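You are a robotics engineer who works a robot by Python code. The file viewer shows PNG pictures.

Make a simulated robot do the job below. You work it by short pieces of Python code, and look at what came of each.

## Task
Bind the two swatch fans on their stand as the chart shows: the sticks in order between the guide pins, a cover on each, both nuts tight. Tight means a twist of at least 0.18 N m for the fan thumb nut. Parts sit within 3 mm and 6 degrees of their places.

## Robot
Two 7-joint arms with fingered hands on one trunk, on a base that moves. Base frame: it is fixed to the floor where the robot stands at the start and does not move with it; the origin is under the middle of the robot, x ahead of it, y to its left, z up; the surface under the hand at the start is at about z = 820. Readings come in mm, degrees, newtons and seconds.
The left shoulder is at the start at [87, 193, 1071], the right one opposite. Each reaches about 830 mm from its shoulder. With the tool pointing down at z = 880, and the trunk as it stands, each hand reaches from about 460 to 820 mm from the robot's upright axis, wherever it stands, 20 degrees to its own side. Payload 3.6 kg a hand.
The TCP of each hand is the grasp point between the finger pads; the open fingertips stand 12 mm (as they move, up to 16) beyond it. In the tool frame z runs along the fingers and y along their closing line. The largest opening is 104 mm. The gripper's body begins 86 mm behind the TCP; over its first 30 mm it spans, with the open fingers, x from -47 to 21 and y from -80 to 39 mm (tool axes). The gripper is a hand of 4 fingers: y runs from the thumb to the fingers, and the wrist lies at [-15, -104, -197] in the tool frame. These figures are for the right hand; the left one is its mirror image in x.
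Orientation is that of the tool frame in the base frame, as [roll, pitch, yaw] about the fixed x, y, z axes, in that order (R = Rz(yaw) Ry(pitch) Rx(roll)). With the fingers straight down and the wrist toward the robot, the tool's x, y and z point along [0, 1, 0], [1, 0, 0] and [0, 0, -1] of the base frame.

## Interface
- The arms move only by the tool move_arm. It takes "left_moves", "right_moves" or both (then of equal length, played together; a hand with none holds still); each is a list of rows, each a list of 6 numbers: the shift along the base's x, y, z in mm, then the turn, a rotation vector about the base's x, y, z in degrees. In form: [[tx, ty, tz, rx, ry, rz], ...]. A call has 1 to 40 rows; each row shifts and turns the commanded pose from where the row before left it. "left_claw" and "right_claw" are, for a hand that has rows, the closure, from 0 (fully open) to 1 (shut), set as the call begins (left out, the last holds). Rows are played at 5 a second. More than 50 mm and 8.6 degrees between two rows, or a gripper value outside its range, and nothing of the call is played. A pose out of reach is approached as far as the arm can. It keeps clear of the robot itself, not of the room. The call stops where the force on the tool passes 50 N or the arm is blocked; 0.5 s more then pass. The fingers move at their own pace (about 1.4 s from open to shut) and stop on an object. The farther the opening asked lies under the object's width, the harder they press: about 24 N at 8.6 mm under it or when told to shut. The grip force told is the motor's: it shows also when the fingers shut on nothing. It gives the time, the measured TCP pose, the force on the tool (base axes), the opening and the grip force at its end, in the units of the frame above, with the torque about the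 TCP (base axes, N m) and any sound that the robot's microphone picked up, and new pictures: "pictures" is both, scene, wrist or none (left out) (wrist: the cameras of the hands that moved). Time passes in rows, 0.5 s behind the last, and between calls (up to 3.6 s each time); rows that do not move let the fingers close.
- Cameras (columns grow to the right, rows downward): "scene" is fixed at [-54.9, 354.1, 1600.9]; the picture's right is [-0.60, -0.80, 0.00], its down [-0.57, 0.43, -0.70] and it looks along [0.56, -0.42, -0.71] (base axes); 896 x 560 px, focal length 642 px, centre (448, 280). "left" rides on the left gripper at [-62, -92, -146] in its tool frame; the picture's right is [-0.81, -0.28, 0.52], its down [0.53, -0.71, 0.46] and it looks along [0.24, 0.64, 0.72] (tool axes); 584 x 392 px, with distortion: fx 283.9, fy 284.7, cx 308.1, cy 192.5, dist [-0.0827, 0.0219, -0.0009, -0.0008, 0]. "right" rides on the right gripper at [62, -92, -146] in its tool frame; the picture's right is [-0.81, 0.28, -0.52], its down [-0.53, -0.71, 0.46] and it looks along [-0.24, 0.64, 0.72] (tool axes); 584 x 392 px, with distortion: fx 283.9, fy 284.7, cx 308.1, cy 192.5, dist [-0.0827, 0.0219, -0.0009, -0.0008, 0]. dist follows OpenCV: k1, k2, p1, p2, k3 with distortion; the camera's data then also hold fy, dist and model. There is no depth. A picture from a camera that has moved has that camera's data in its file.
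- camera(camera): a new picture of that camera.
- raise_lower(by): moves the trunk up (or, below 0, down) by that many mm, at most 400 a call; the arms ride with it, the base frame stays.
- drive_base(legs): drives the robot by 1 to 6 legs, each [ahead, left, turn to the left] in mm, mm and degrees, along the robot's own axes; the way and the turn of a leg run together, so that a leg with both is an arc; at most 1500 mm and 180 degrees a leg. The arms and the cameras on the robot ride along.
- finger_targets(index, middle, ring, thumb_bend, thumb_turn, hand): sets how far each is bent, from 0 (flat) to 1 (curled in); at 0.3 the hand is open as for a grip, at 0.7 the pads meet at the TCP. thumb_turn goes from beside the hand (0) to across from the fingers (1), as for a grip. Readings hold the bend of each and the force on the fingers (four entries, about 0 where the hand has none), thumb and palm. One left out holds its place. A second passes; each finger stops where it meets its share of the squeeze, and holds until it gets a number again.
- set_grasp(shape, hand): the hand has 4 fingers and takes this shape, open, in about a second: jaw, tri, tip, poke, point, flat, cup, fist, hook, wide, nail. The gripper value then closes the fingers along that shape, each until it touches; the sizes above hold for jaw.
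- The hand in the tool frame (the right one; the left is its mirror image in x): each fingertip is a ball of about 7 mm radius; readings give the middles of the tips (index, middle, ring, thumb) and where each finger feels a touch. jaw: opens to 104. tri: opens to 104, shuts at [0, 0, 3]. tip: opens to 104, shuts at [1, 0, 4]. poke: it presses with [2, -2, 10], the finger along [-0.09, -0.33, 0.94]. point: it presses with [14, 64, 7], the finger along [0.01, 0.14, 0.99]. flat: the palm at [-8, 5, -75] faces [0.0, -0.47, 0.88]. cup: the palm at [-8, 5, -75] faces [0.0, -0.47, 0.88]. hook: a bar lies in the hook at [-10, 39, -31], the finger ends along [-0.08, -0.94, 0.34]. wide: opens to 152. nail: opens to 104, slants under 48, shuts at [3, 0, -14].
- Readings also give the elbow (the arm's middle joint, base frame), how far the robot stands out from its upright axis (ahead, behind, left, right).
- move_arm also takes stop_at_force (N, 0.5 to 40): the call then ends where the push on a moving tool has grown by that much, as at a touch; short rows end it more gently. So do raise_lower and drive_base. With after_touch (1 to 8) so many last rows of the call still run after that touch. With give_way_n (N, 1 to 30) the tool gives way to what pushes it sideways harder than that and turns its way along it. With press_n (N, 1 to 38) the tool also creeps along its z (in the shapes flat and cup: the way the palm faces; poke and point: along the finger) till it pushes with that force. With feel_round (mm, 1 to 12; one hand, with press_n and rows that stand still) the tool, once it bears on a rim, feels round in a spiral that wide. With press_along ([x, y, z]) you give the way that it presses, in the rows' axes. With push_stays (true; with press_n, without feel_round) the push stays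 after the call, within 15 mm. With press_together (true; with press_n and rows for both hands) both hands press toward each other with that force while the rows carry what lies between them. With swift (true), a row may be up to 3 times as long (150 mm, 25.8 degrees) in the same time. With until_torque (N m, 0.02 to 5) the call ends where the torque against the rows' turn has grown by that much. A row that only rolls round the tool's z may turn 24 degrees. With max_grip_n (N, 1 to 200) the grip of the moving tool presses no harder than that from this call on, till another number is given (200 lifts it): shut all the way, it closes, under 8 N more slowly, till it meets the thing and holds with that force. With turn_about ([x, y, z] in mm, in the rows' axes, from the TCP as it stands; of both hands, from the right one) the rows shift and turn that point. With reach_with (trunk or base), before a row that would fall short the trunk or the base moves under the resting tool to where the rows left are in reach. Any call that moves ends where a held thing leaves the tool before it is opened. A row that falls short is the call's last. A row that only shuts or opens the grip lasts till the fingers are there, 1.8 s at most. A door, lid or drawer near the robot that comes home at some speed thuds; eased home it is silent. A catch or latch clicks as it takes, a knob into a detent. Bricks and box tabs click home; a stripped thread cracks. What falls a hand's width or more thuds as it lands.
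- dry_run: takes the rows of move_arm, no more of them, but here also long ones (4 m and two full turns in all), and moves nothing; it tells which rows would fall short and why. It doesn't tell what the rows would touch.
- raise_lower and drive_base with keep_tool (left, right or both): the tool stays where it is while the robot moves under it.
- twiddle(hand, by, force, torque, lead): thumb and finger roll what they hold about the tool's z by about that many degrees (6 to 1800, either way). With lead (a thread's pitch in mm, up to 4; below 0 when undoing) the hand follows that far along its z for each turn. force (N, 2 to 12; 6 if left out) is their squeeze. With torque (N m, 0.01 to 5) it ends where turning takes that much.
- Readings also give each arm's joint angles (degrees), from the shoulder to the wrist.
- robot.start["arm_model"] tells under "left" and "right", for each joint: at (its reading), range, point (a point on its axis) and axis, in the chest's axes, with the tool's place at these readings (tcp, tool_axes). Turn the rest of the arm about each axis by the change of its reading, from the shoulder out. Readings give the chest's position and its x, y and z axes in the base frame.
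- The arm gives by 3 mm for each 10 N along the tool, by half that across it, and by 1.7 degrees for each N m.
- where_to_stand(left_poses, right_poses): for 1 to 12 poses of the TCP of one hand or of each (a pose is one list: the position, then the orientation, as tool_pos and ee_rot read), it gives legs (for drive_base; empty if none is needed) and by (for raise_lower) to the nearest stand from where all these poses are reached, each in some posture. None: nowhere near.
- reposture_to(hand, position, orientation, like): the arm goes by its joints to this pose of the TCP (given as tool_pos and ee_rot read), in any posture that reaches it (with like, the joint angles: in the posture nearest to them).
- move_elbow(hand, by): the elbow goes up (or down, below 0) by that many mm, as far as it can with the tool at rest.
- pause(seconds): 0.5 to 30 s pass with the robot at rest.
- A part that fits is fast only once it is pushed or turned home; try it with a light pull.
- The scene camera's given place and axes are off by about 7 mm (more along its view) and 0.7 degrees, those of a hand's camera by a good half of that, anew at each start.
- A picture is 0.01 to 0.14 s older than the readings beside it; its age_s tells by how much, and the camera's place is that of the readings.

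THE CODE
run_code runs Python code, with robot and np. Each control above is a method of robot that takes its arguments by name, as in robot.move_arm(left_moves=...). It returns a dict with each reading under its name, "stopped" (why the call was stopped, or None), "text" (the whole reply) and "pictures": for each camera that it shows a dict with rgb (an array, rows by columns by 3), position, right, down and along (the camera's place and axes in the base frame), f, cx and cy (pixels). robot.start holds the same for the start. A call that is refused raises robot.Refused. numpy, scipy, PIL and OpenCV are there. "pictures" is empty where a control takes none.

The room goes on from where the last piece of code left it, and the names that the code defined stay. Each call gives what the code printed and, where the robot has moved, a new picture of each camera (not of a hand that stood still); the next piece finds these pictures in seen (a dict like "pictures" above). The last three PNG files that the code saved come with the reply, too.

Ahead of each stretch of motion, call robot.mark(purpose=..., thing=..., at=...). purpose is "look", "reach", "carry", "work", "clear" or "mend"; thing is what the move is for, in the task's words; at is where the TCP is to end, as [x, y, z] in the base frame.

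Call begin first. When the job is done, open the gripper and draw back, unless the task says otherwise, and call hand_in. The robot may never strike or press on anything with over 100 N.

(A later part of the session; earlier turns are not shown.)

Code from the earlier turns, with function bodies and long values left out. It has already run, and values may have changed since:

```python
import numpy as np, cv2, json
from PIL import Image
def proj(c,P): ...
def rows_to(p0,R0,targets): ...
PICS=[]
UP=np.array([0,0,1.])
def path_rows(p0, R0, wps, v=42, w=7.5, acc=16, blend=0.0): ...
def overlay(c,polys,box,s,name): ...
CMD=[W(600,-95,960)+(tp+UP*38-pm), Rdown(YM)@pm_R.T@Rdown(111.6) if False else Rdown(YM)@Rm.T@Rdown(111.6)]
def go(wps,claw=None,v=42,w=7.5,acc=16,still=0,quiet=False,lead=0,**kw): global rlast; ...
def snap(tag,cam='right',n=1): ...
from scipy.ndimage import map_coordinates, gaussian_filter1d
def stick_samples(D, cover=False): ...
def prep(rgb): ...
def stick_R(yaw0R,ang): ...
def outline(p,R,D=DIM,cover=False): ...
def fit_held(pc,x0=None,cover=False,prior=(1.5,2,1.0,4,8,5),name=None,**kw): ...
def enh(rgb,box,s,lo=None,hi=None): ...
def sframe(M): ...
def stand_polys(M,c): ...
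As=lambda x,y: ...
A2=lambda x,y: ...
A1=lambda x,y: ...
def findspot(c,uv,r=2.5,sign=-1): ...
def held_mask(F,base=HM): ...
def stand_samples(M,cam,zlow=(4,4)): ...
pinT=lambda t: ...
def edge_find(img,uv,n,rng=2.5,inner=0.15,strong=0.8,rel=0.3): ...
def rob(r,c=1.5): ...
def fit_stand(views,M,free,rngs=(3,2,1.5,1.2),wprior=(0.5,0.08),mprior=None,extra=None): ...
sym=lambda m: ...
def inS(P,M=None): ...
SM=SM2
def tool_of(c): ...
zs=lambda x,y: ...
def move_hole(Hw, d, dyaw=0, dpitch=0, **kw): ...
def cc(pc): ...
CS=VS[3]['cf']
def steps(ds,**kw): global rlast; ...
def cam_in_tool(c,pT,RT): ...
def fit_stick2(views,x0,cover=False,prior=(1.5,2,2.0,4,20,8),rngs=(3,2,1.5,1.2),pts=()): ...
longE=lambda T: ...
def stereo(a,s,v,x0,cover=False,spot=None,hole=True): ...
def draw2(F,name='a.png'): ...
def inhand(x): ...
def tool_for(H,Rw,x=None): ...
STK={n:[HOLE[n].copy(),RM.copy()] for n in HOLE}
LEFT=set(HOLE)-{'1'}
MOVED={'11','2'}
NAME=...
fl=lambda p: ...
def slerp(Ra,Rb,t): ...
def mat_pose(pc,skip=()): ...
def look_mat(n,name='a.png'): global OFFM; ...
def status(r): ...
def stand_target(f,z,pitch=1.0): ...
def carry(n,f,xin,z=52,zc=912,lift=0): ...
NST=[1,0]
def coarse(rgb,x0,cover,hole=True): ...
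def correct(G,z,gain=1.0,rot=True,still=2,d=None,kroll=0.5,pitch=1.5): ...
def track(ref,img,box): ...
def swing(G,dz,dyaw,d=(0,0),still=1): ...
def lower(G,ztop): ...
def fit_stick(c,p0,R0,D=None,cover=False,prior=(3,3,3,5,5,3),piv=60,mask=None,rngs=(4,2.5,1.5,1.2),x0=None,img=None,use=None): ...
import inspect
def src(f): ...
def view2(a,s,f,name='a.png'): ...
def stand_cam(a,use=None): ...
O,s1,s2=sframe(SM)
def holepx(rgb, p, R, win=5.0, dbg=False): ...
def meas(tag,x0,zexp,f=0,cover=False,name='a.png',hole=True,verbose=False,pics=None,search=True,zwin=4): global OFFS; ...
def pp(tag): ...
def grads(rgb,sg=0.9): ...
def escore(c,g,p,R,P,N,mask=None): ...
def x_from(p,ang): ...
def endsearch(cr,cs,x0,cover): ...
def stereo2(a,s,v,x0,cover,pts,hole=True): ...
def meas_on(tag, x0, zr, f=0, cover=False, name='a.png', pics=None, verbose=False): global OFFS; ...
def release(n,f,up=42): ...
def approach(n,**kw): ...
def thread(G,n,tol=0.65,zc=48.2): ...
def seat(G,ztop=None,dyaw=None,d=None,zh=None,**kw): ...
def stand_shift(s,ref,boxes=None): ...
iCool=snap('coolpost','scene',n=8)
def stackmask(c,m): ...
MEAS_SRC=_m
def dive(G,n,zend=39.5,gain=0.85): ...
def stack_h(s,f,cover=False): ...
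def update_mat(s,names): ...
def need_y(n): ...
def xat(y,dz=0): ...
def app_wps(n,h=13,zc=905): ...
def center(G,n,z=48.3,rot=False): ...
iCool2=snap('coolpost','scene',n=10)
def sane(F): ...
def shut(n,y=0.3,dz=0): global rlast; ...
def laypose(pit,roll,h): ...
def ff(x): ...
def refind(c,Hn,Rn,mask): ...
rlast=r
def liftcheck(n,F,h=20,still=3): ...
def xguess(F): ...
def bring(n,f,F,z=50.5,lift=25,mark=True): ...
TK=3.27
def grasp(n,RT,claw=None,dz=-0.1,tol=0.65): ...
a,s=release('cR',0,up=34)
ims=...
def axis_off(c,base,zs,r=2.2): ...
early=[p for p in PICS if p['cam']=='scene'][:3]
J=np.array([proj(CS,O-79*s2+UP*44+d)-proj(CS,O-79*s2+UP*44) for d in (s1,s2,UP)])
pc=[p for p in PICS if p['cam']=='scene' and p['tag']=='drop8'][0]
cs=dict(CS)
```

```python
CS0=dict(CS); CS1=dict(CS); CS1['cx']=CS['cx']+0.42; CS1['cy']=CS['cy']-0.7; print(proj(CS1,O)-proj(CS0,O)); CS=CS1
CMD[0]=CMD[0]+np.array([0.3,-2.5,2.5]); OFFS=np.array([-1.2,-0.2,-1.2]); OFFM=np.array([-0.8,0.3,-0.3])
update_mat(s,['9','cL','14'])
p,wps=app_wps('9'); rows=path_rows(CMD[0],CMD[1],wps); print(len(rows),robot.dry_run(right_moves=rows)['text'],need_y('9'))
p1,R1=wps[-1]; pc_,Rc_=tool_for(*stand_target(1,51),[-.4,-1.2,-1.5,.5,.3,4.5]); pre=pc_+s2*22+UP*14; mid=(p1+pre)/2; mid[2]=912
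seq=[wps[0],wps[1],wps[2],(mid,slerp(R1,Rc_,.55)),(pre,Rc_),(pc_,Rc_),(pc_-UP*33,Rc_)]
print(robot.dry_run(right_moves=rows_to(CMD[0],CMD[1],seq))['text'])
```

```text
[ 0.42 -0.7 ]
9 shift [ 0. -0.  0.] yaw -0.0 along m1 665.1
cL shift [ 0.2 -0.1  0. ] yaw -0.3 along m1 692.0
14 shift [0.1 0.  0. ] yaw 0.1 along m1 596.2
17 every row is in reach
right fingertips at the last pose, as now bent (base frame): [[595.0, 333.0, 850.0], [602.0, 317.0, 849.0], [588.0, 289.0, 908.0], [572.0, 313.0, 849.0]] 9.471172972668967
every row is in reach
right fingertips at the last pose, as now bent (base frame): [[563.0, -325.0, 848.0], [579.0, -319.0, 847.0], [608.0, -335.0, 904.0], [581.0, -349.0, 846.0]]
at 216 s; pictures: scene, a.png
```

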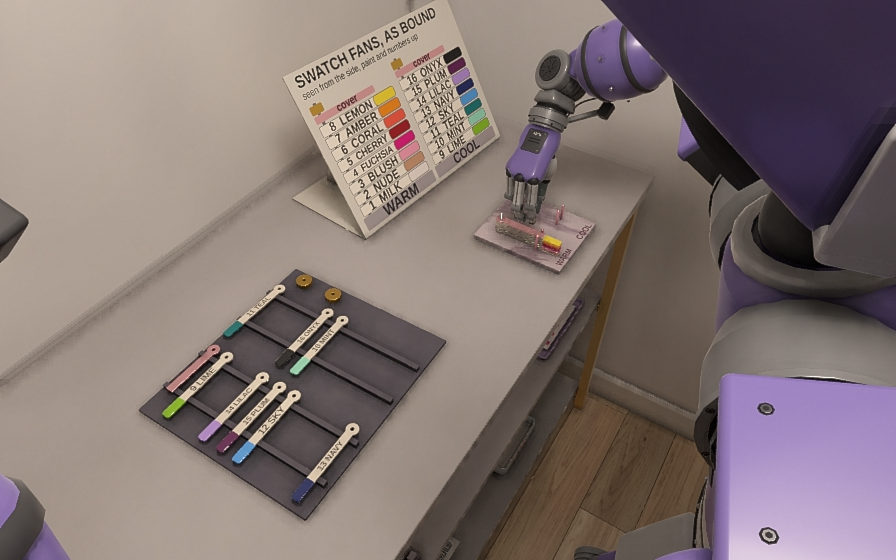

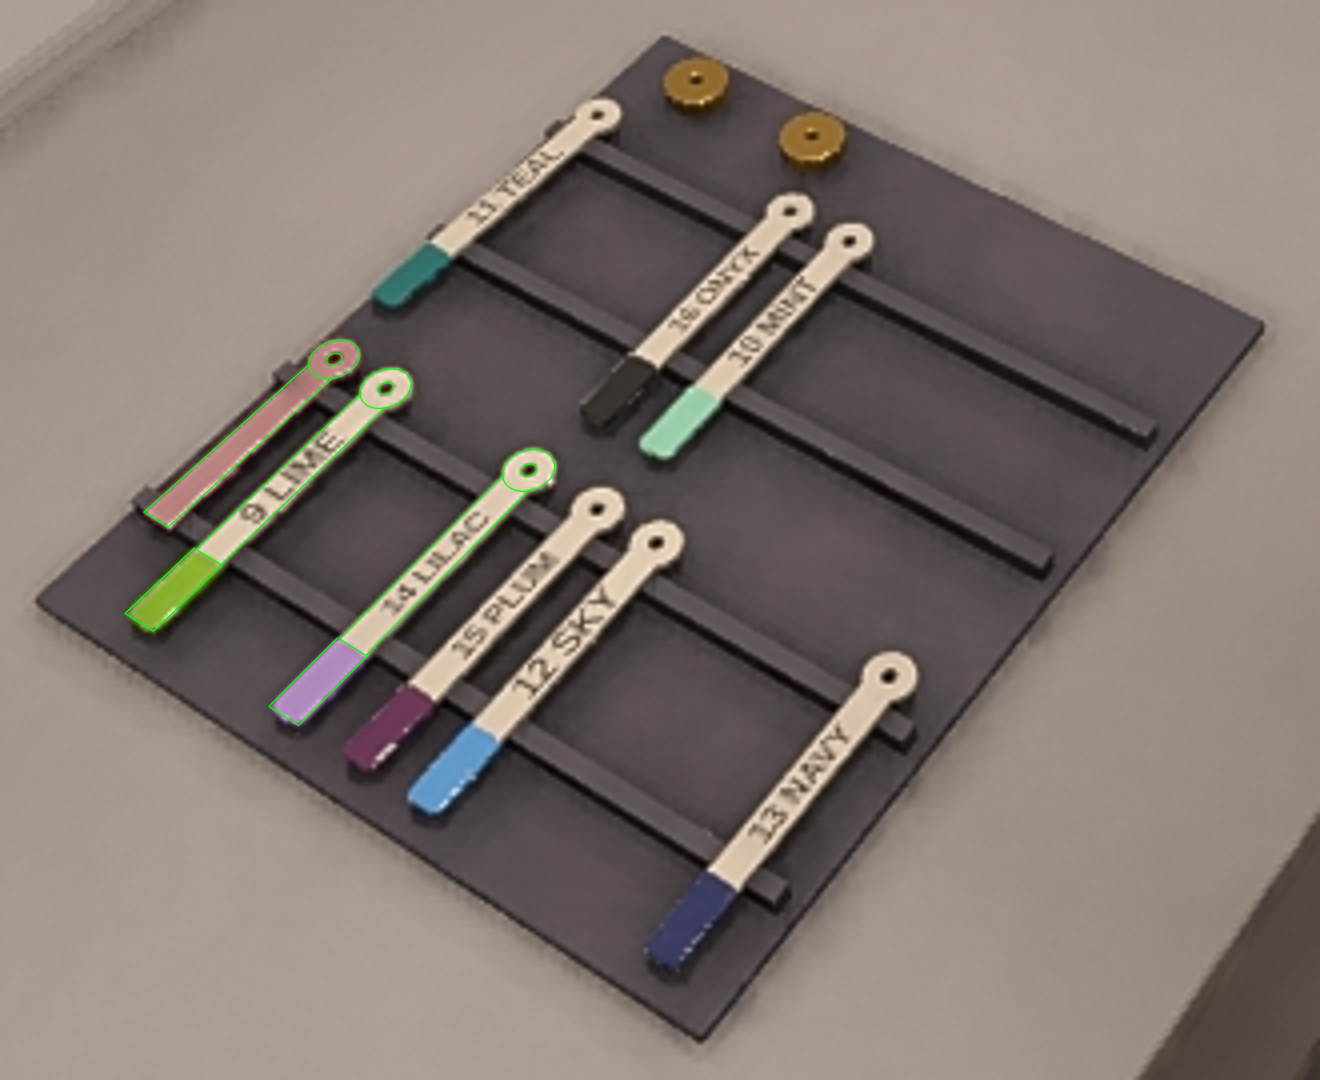

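```python
MOVED|={'10','16','12','9'}
r=approach('9'); F,RT=look_mat('9')
```

```text
t 219.8 None q [78.4, 3.4, -70.5, 41.7, 23.5, -53.7, 64.1] F [0.5, -0.7, 0.1] w 16.0 [0.0, 0.0, 0.1, 0.0, 0.1, 0.0] err [ 1.4  0.4 -1.3]
look 9 w [0. 0. 0. 0. 0. 0.] [] stick [ 0.81  0.61 -0.01  0.33 -0.01 -0.  ] rms 0.26 off [ 1.41 -0.19 -1.02]
at 220 s; pictures: scene, right, a.png
```

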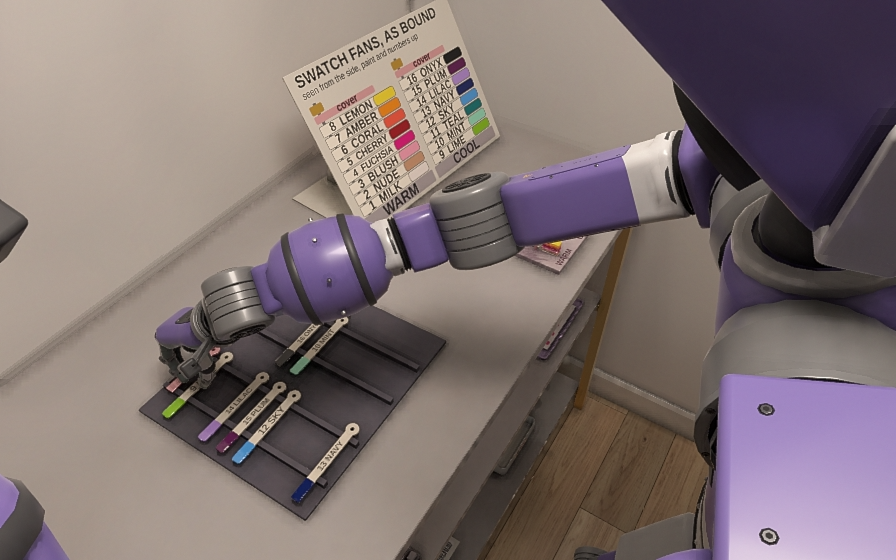

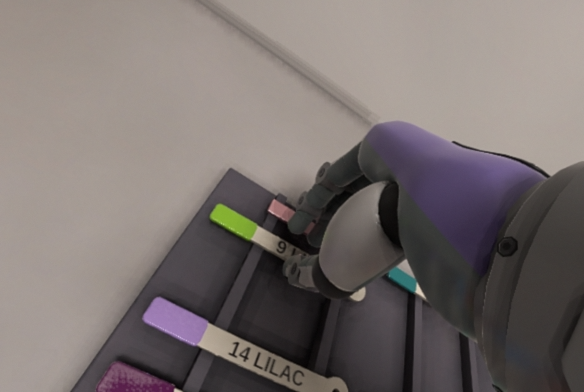

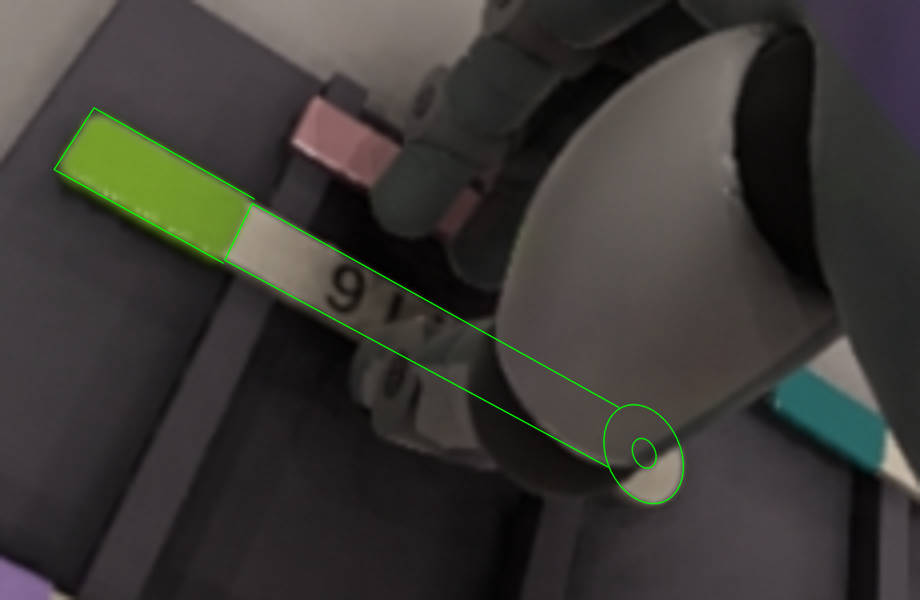

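```python
a,b,F=grasp('9',RT,dz=-0.6)
```

```text
t 221.2 None q [77.0, 3.3, -70.6, 42.5, 22.7, -53.9, 65.3] F [-0.2, 0.7, -0.1] w 16.0 [0.0, 0.1, 0.1, 0.1, 0.1, 0.1] err [-0.4  0.4  0.2]
need 8.9 None
  depth [-1.4 -1.6 -1.2 -0.7 -0.   2.1] 0.22 by pose -2.4 1
t 221.6 None q [76.9, 3.2, -70.6, 42.2, 22.6, -53.6, 65.3] F [-0.2, -0.5, -0.5] w 16.0 [0.0, 0.1, 0.1, 0.0, 0.0, 0.1] err [0.2 0.8 0.1]
  depth [-1.4 -1.8 -0.2 -0.8  0.2  2.4] 0.18 by pose -1.0 1
t 222.7 None q [76.9, 3.2, -70.6, 42.2, 22.6, -53.7, 65.3] F [1.2, 0.1, 0.9] w 10.1 [5.7, 5.3, 0.0, 0.0, 11.0, 0.1] err [0.1 0.9 0.2]
[[7.8, 11.2, 4.0], [-9.5, 9.4, 3.9], [-25.4, -6.8, -59.6], [0.2, -10.9, 1.5]] [[8.0, 6.0, 2.2], [-9.2, 5.9, 3.3], None, [-0.3, -5.9, 3.2]] 12.8
at [-1.3 -1.8 -0.2 -0.8  0.1  2.3] grip [-1.7 -1.   0.1 -2.7  0.9  3.9] [371.  287.5]
at 223 s; pictures: scene, right, b.png
```

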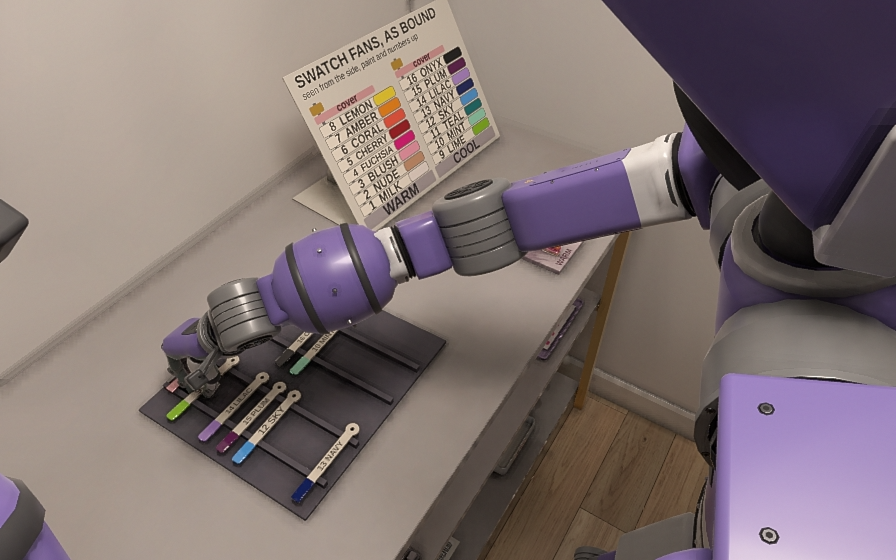

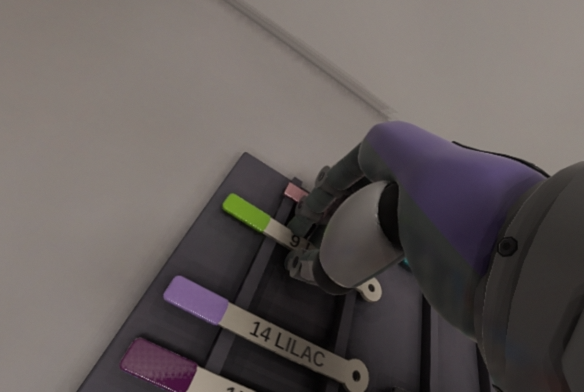

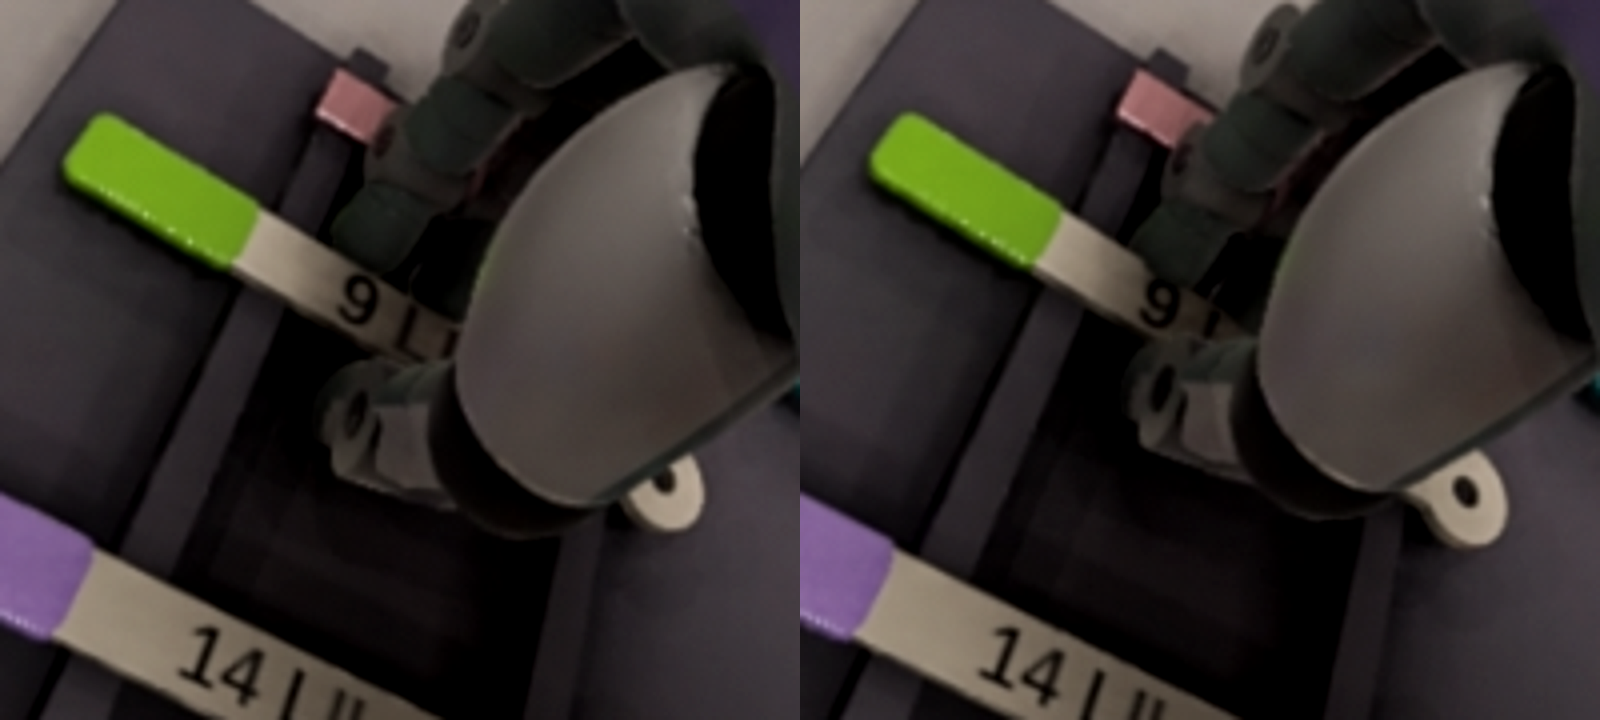

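```python
def take(n,f,F,z=51):
    robot.mark(purpose='carry',thing=NAME[n],at=fl(O-f*SM['sp']*s2-56*s1+UP*(max(19,NST[f]*TK+7)+3)))
    F2=liftcheck(n,F,still=1); Image.open('a.png').save('c.png'); ffo=rlast['right_finger forces']
    if abs(F2['x'][4])<3 and F2['x'][5]<7 and min(ffo[0],ffo[1])>2.2: return bring(n,f,F2,z=z,lift=0,mark=False)
    print('grip is creeping'); return None
def carry(n,f,xin,z=52,zc=912,lift=0):
    H,Rw=stand_target(f,z); p,R=tool_for(H,Rw,xin); p=p-OFFS; p0,R0=CMD
    O,s1,s2=sframe(SM); pre=p+s2*22+UP*14; st=p0+UP*lift
    mid=(st+pre)/2; mid[2]=zc
    wps=([(st,R0)] if lift else [])+[(mid,slerp(R0,R,.55))]+([(p+s2*100+UP*27,slerp(R0,R,.93))] if f else [])+[(pre,R),(p,R)]
    return go(wps,quiet=True,still=2,acc=13)
G=take('9',1,F,z=52)
```

```text
t 224.0 None q [77.7, 5.1, -69.8, 47.2, 23.0, -57.5, 65.1] F [-0.8, -0.3, -0.5] w 9.1 [4.1, 4.6, 0.1, 0.0, 8.6, 0.0] err [ 0.3  1.1 -0.2]
[[7.8, 11.2, 4.0], [-9.0, 12.1, 3.4], [-25.2, -4.8, -64.8], [-1.1, -12.6, 2.7]] [[8.1, 5.7, 2.9], [-8.0, 6.2, 3.0], None, [-0.9, -6.0, 3.3]]
lift [-1.9 -0.5  0.1 -0.7  0.5  2.5] [371.2 285.6] 0.32
t 228.5 None q [53.6, 78.0, -65.1, 43.3, 139.1, -88.9, -123.8] F [0.1, 0.4, 0.2] w 9.2 [3.9, 4.7, 0.0, 0.0, 8.5, 0.0] err [-1.7 -0.4  0.4]
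[[8.8, 11.3, 3.0], [-8.2, 11.3, 4.3], [-25.2, -4.8, -64.8], [-0.1, -11.8, 2.7]] [[8.4, 6.0, 2.9], [-7.5, 5.9, 3.5], None, [-0.1, -6.4, 2.1]]
hov9 hole [-1.14  0.15 50.95] ('tri', [-0.57, 0.06, 50.49], [-0.06, -0.07], 1.07) pins [-0.2 53.6] ypr [0.3 2.  0.5] x [-2.3 -1.9 -2.8 -0.7 -0.3  4.9] uh [368.7 285.2] w [-0.37 -0.15 -0.23  0.11  0.    0.15]
at 229 s; pictures: scene, right, c.png, a.png
```

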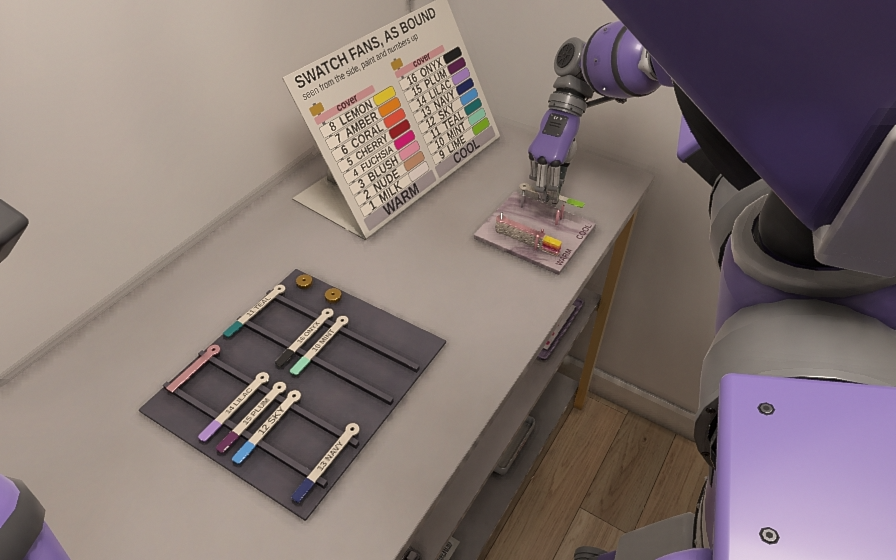

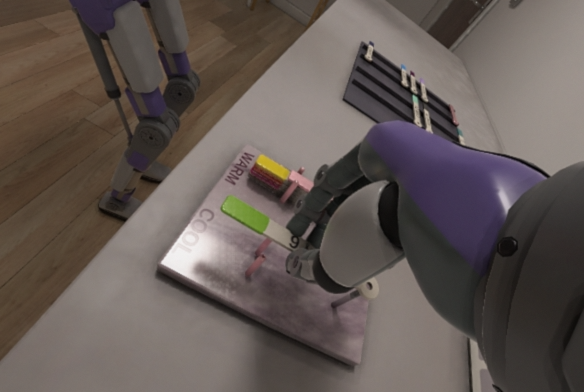

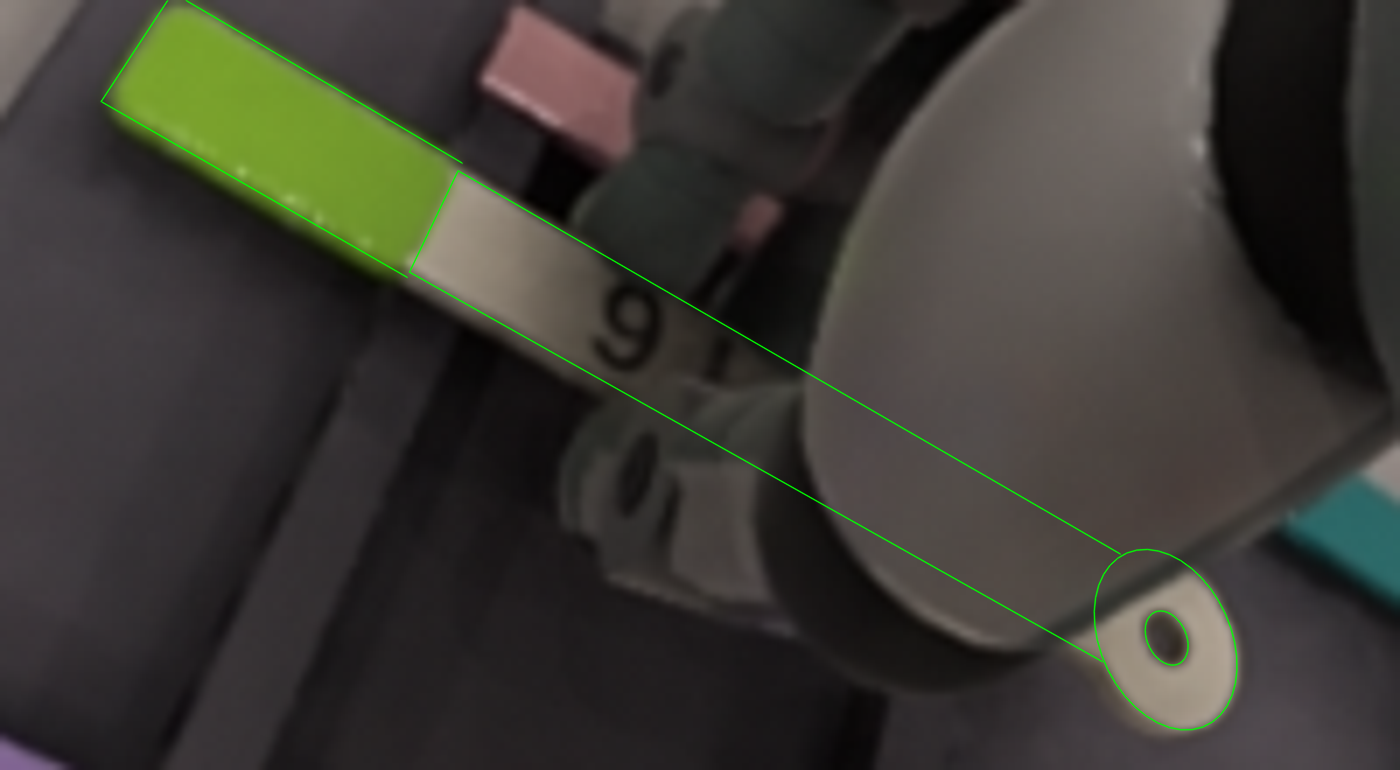

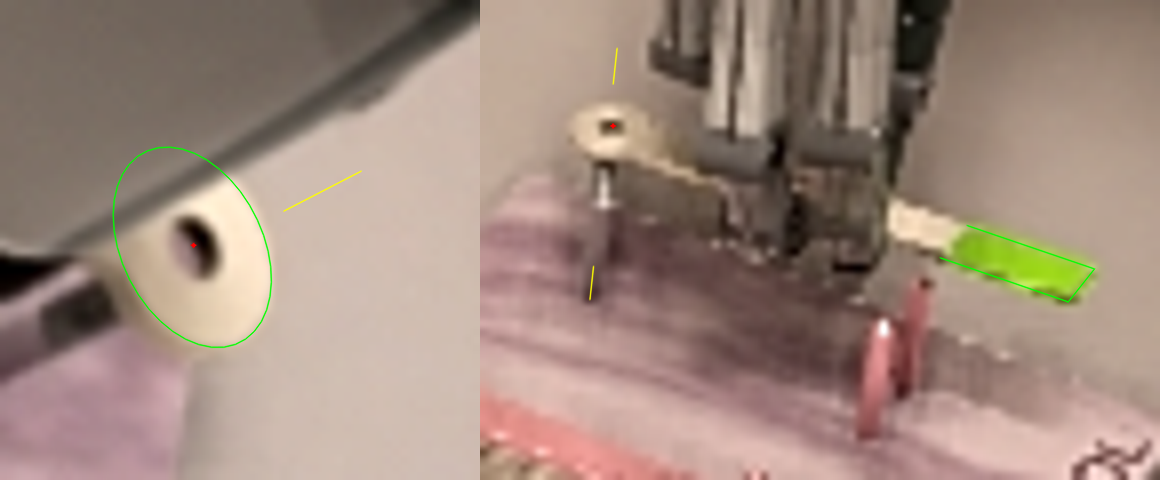

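```python
v2=dict(c=cc(G['a']),mask=G['v']['mask'],zlow=(4,4),use=lambda t:True)
M2,rep,sd=fit_stand([v2],SM,[],rngs=(3,2,1.5,1.2)); print(v2['w'],rep)
G=meas('hov9',G['x'],50.7,1,pics=pp('hov9'),search=False,verbose=True,name=None)
c=dict(G['v']['cf']); c['rgb']=np.clip((G['a']['c']['rgb']-30.)*1.8,0,255).astype(np.uint8)
im=overlay(c,stand_polys(SM,c),(150,130,400,380),6,'a.png')
```

```text
[-0.74597673 -0.00478787 -0.32139956  0.02579645 -0.08562789  0.11531731] [{'cap00': (9, 0.05), 'cap01': (6, 0.21), 'cap11': (11, -0.22), 'far': (21, 0.22), 'left': (5, -1.06), 'near': (60, -0.19), 'pin00': (5, 0.14), 'pin01': (20, -0.21), 'pin10': (11, -0.1), 'pin11': (20, -0.21), 'post1': (6, 0.14), 'right': (59, 0.13), 'shank1': (30, 0.02)}]
hov9 hole [-1.14  0.15 50.95] ('tri', [-0.58, 0.07, 50.5], [-0.06, -0.07], 1.08) pins [-0.2 53.6] ypr [0.3 2.  0.5] x [-2.3 -1.9 -2.8 -0.7 -0.3  4.9] uh [368.7 285.2] w [-0.37 -0.15 -0.23  0.11  0.    0.15]
[{'cap00': (10, 0.18), 'cap01': (7, 0.08), 'cap11': (10, -0.4), 'far': (21, 0.1), 'pin00': (5, 0.22), 'pin01': (20, -0.2), 'pin10': (11, -0.13), 'pin11': (20, -0.22), 'post1': (6, 0.14), 'shank1': (30, 0.02)}] [{'end': (6, -0.05), 'hole': (12, 0.27), 'paint+1': (24, 0.28), 'paint-1': (24, 0.09), 'ring': (25, -0.03), 'side+1': (19, 0.23), 'side-1': (8, -0.33), 'start': (11, 0.08)}, {'end': (11, -0.53), 'paint+1': (24, -0.25), 'paint-1': (24, -0.4), 'side+1': (12, -0.48), 'side-1': (12, 0.61)}]
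at 229 s; pictures: a.png
```

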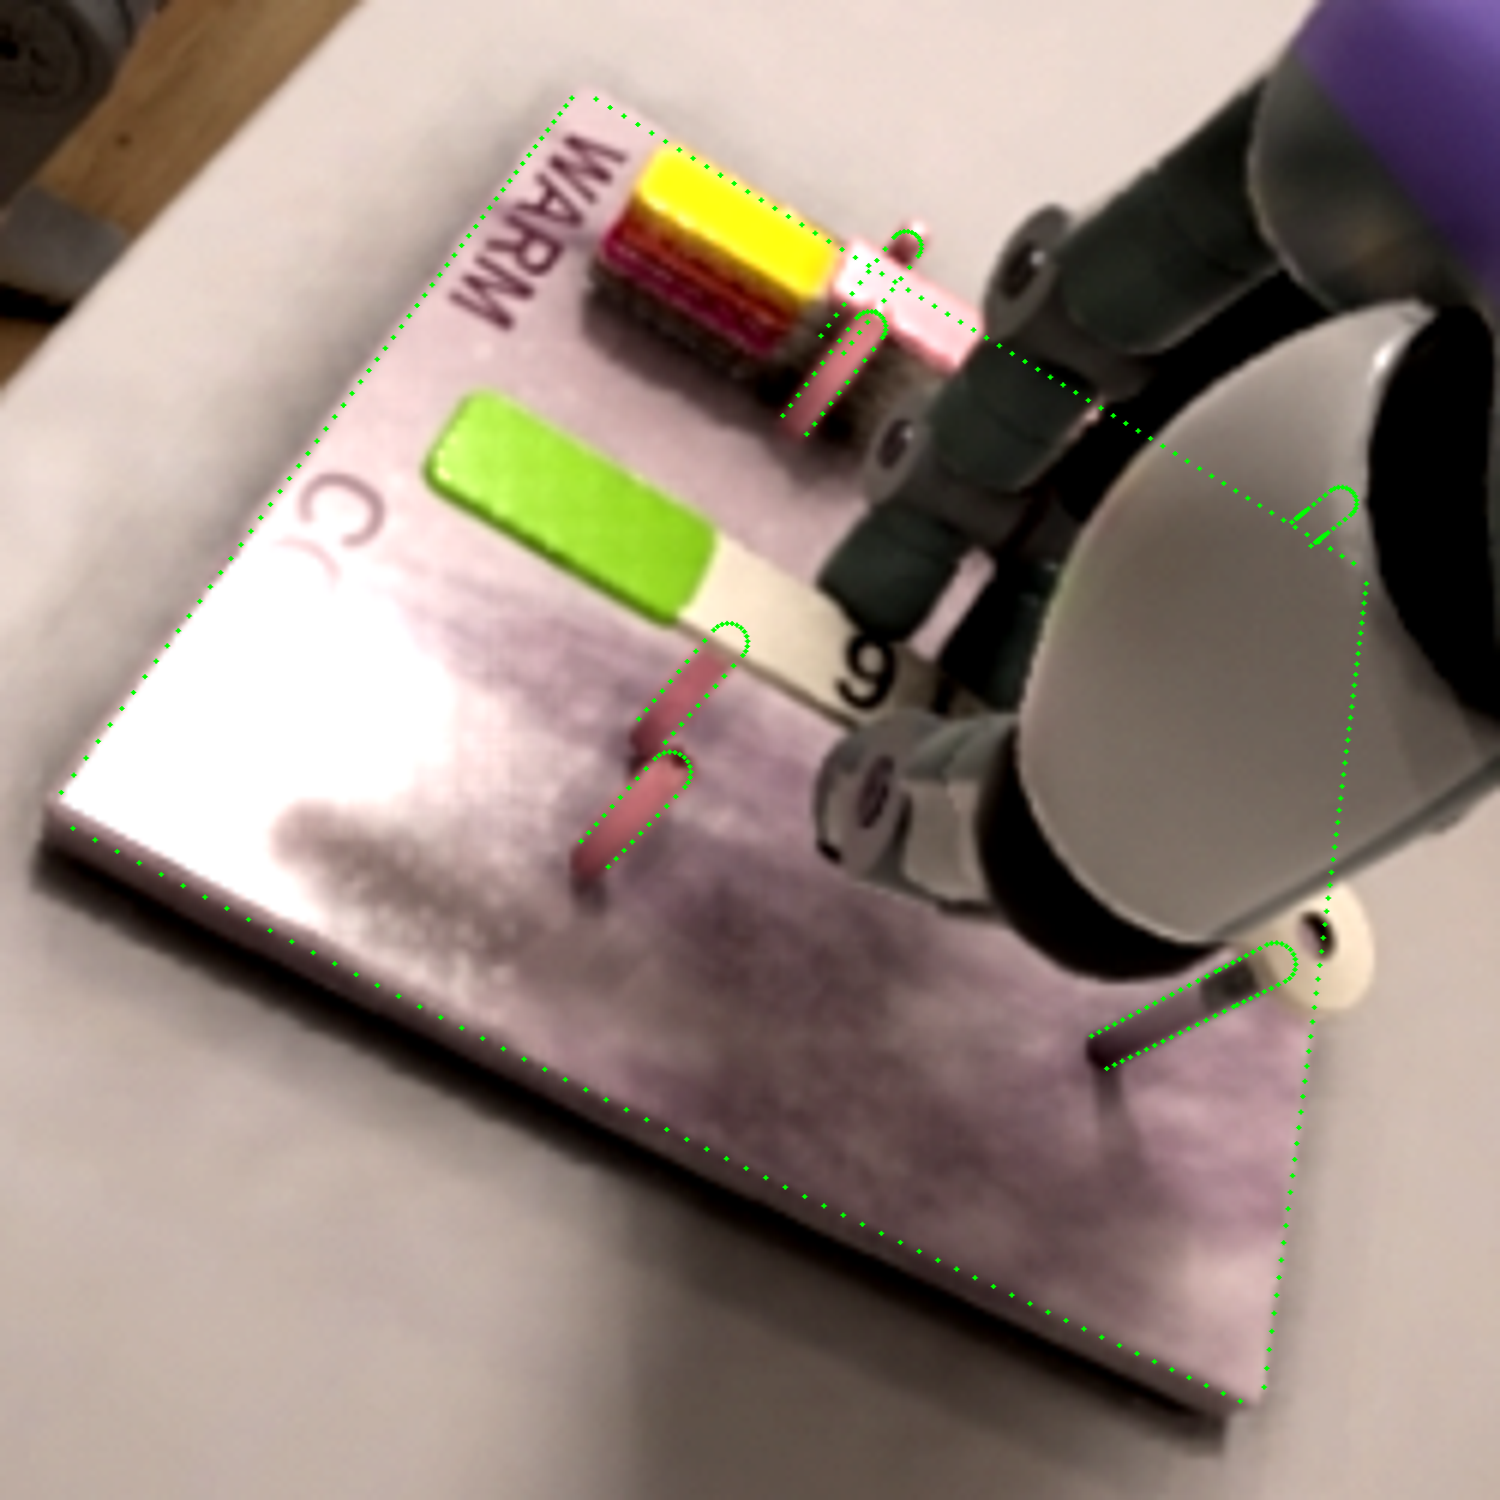

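```python
MEAS_SRC=MEAS_SRC.replace("t in ('far','post%d'%f,'tip%d'%f)","t in ('far','post%d'%f,'tip%d'%f) or (f==1 and t in ('right','near'))"); exec(MEAS_SRC)
ON_SRC=inspect.getsource(meas_on).replace("t in ('far',) or pinT(t)","t in ('far',) or pinT(t) or (f==1 and t in ('right','near')) or (t=='shank%d'%f and NST[f]<4)"); exec(ON_SRC)
G0=G; G=dive(G,'9')
```

```text
t 229.9 None F [-0.3, -0.4, 1.1] err [ 0.   1.2 -0.6] w 9.2 [3.6, 5.1, 0.0, 0.0, 8.6, 0.1]
thr9 z 43.75 hole [ 0.09 -1.84 46.47] pins [ 0.1 40.2] ypr [-1.4 -4.7  1.5] x [-1.5 -1.3 -3.  -1.8  6.4  5.7] uh [373.  284.2] w [ 0.07 -0.42  0.35 -0.04 -0.08  0.09]
  pitch change 6.7
at 230 s; pictures: scene, right, a.png
```

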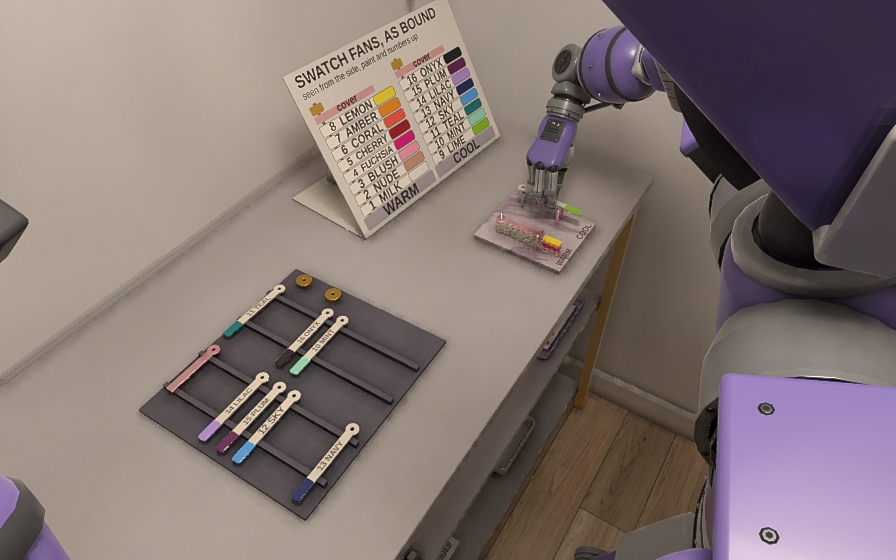

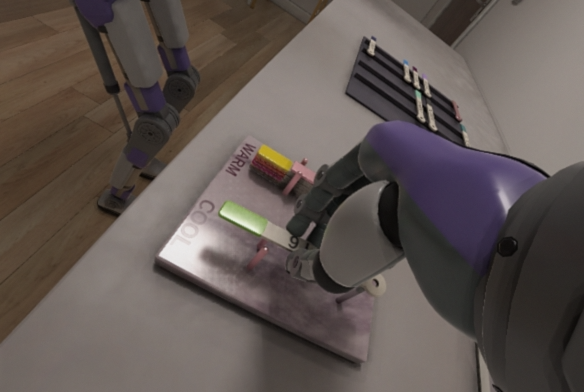

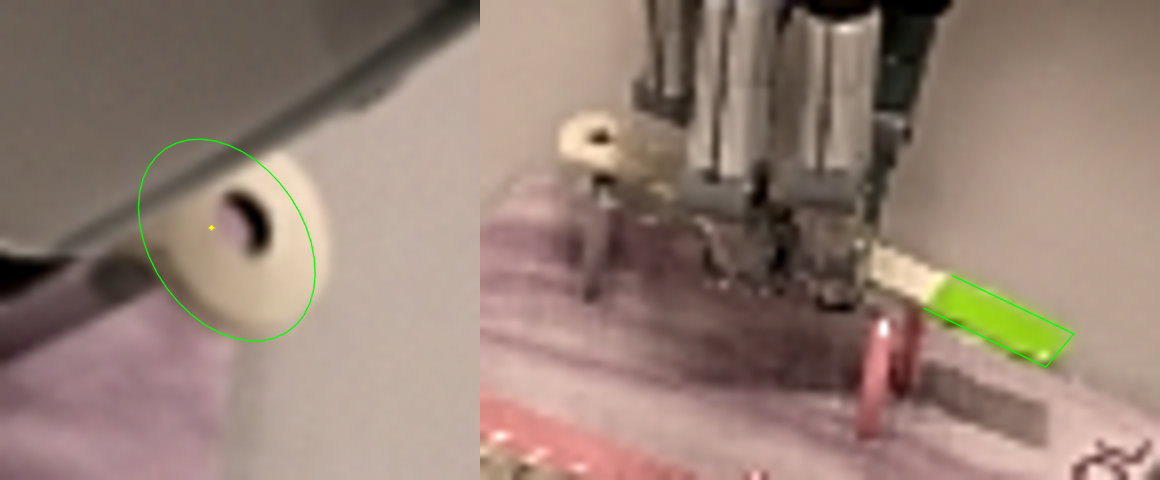

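```python
def caught(G,n):
    return meas('cg'+n,G['x'],46.8,G['f'],cover=n[0]=='c',pics=(G['a'],G['s']),search=False,zwin=2.5)
G=caught(G,'9')
```

```text
cg9 hole [ 1.1   0.11 46.85] ('tri', [1.6, 0.08, 46.56], [-0.05, -0.06], 1.01) pins [ 0.5 40.1] ypr [-0.3 -5.   0.3] x [-2.5 -2.  -2.8 -0.6  6.7  4.5] uh [374.8 282.3] w [ 0.05 -0.35  0.26 -0.04 -0.09  0.09]
at 230 s; pictures: a.png
```

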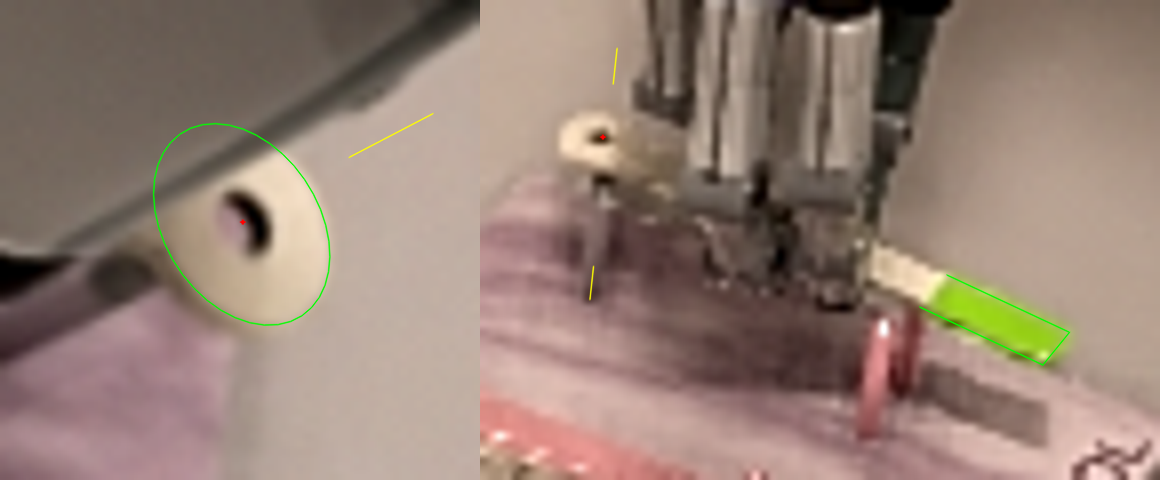

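```python
def slide(G,n,gain=1.0):
    D=G['tri0']*0.6+G['d']*0.4; d=-gain*D[:2]
    steps([[d[0]*.5,d[1]*.5,0.5],[d[0]*.5,d[1]*.5,0],[0,0,-0.8],[0,0,-0.7]])
    x_=G['x'].copy(); x_[4]=G0['x'][4]+1
    G2=meas_on('thr'+n,x_,(35,48),G['f'],cover=n[0]=='c'); print('  pitch change',np.round(G2['x'][4]-G0['x'][4],1)); return G2
G=slide(G,'9')
```

```text
t 231.1 None F [0.3, -0.5, -0.9] err [-0.7  0.8 -1.7] w 9.2 [3.7, 4.8, 0.0, 0.2, 8.6, 0.0]
thr9 z 35.5 hole [-0.94 -0.18 36.  ] pins [ 0.2 39.3] ypr [-0.3  2.4 -0.4] x [-2.2 -1.7 -3.4 -1.2 -0.8  3.9] uh [367.4 286.5] w [-0.25 -0.34  0.04 -0.01 -0.07  0.05]
  pitch change -0.5
at 231 s; pictures: scene, a.png
```

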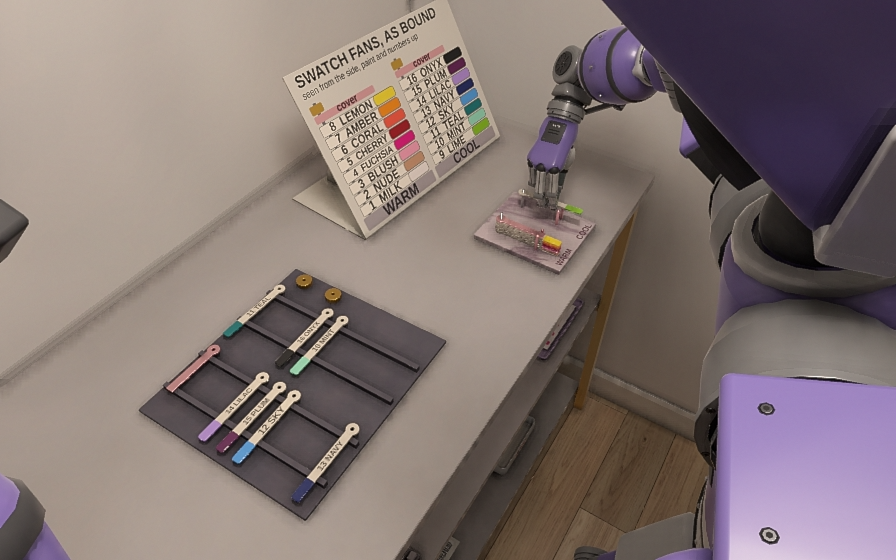

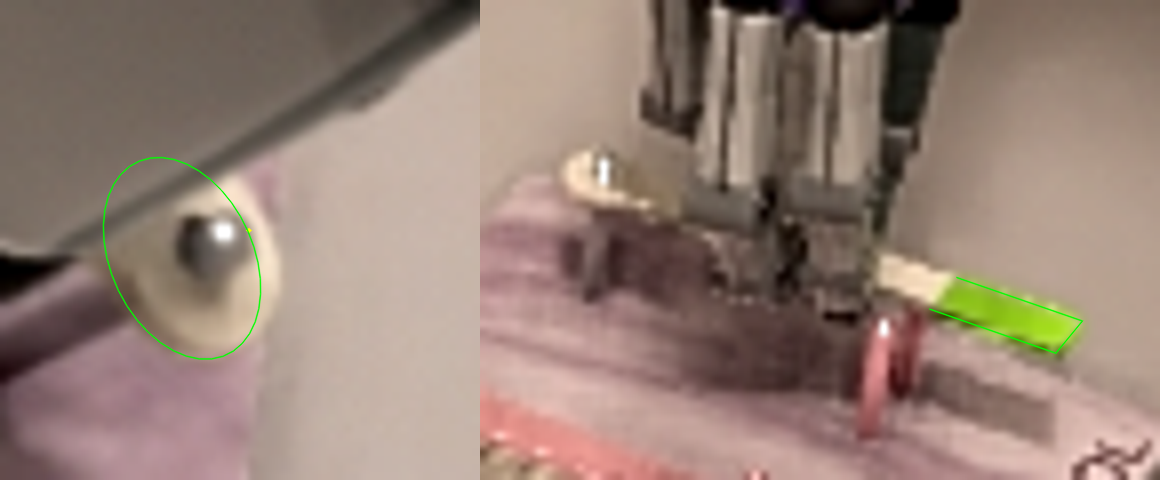

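```python
a,s=seat(G,ztop=15,zh=37.3,d=(0,0))
```

```text
t 232.9 None q [55.9, 71.2, -71.0, 32.8, 140.8, -89.4, -129.3] F [0.4, -0.1, -0.9] w 9.0 [3.1, 4.7, 0.0, 0.1, 7.7, 0.1] err [-0.8  2.4 -0.6]
  dyaw 0.16 dz 24.8 [[9.4, 11.6, 3.9], [-8.2, 11.3, 4.3], [-25.2, -4.8, -64.8], [-0.1, -11.8, 2.7]] [[8.7, 6.0, 2.9], [-8.3, 6.5, 3.2], None, [0.1, -6.9, 3.3]]
at 233 s; pictures: scene, right, a.png
```

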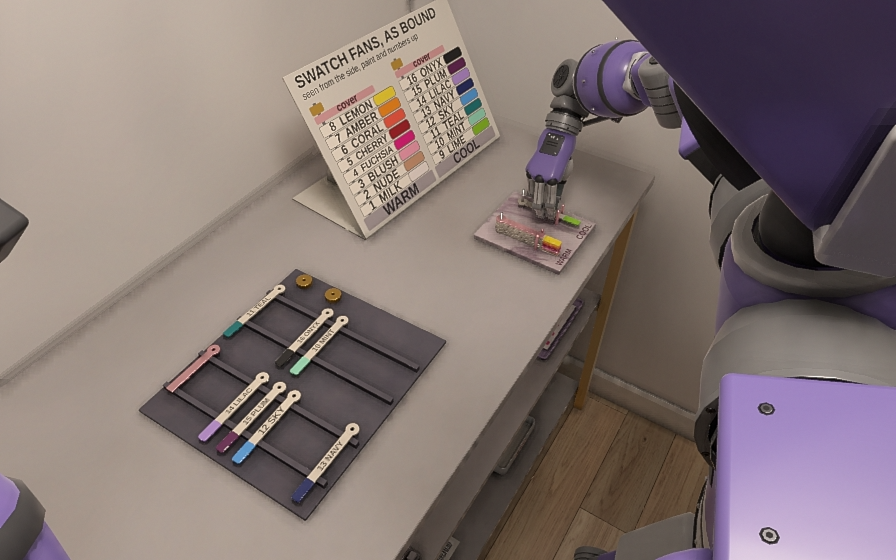

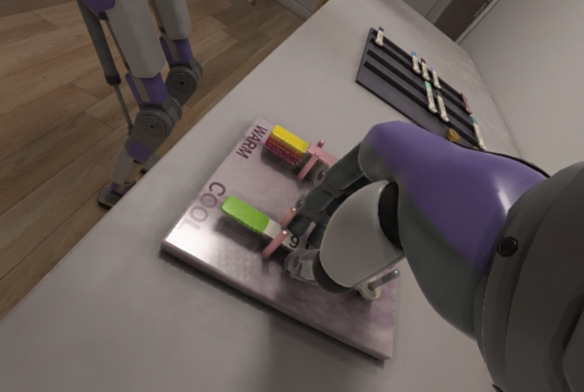

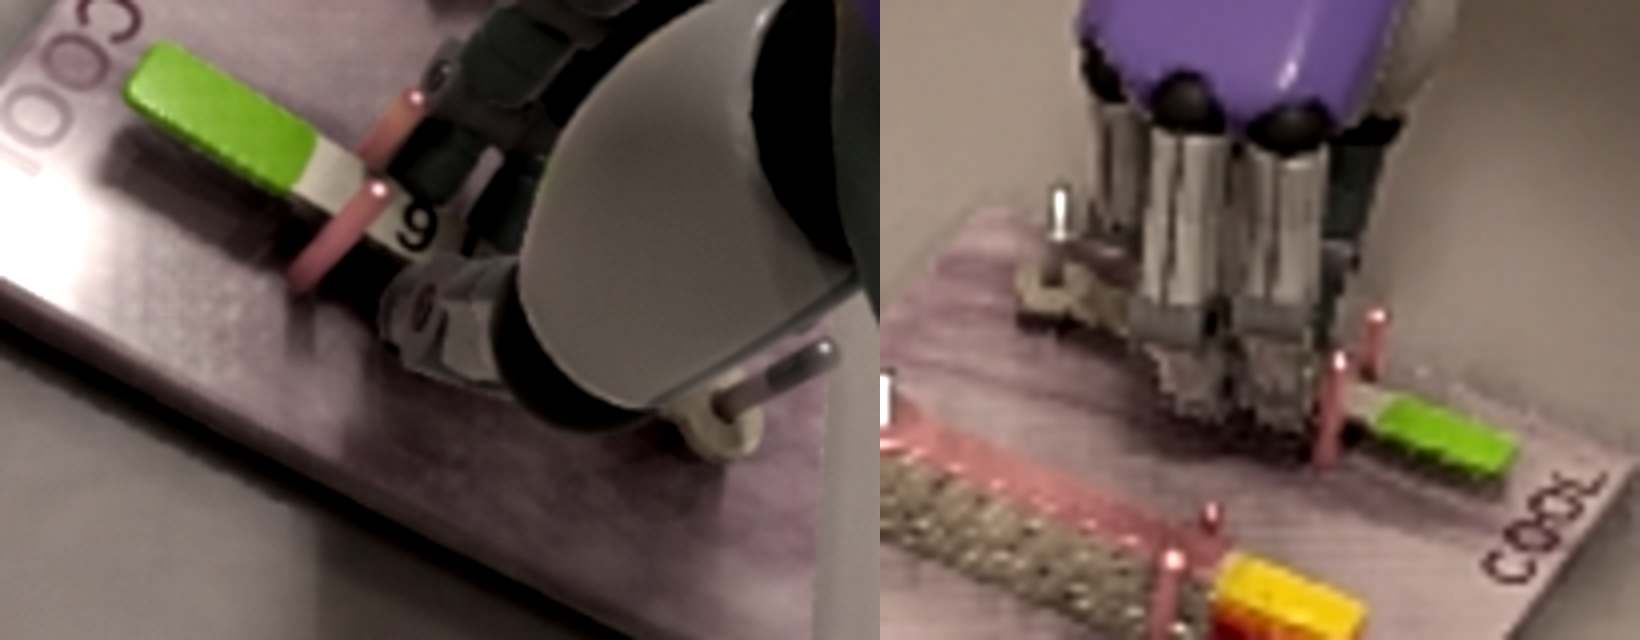

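```python
def nextpick(n,f,nn):
    a,s=release(n,f,up=max(34,66-max(15,NST[f]*TK+7))); print('stack',stack_h(s,f,n[0]=='c')[1:])
    update_mat(s,[nn]+[k for k in LEFT if k!=nn and np.linalg.norm(STK[k][0]-STK[nn][0])<45])
    r=approach(nn); return look_mat(nn)
OFFM=np.array([0,0,-0.5])
F,RT=nextpick('9',1,'10')
```

```text
t 235.0 None q [57.0, 80.3, -68.6, 46.1, 140.2, -88.7, -122.5] F [0.7, -0.7, 0.4] w 16.0 [0.0, 0.0, 0.1, 0.0, 0.0, 0.1] err [ 0.1  1.4 -0.7]
stack (array([ -0.89, -77.58,   5.3 ]), array([-100.76,  -81.23,    1.95]))
10 shift [0. 0. 0.] yaw -0.0 along m1 565.4
16 shift [-0.  0.  0.] yaw -0.0 along m1 594.1
t 238.4 None q [62.4, 38.2, -67.0, 96.1, 18.6, -68.5, 73.8] F [-0.6, -0.2, -0.3] w 16.0 [0.0, 0.1, 0.0, 0.0, 0.1, 0.0] err [ 0.   1.4 -1.9]
look 10 w [ 0.21 -0.66  0.16 -0.04 -0.04 -0.04] 2 stick [ 0.18 -0.08  0.    0.19 -0.   -0.  ] rms 0.2 off [-0.28  0.41 -1.38]
at 238 s; pictures: scene, right, c.png, a.png
```

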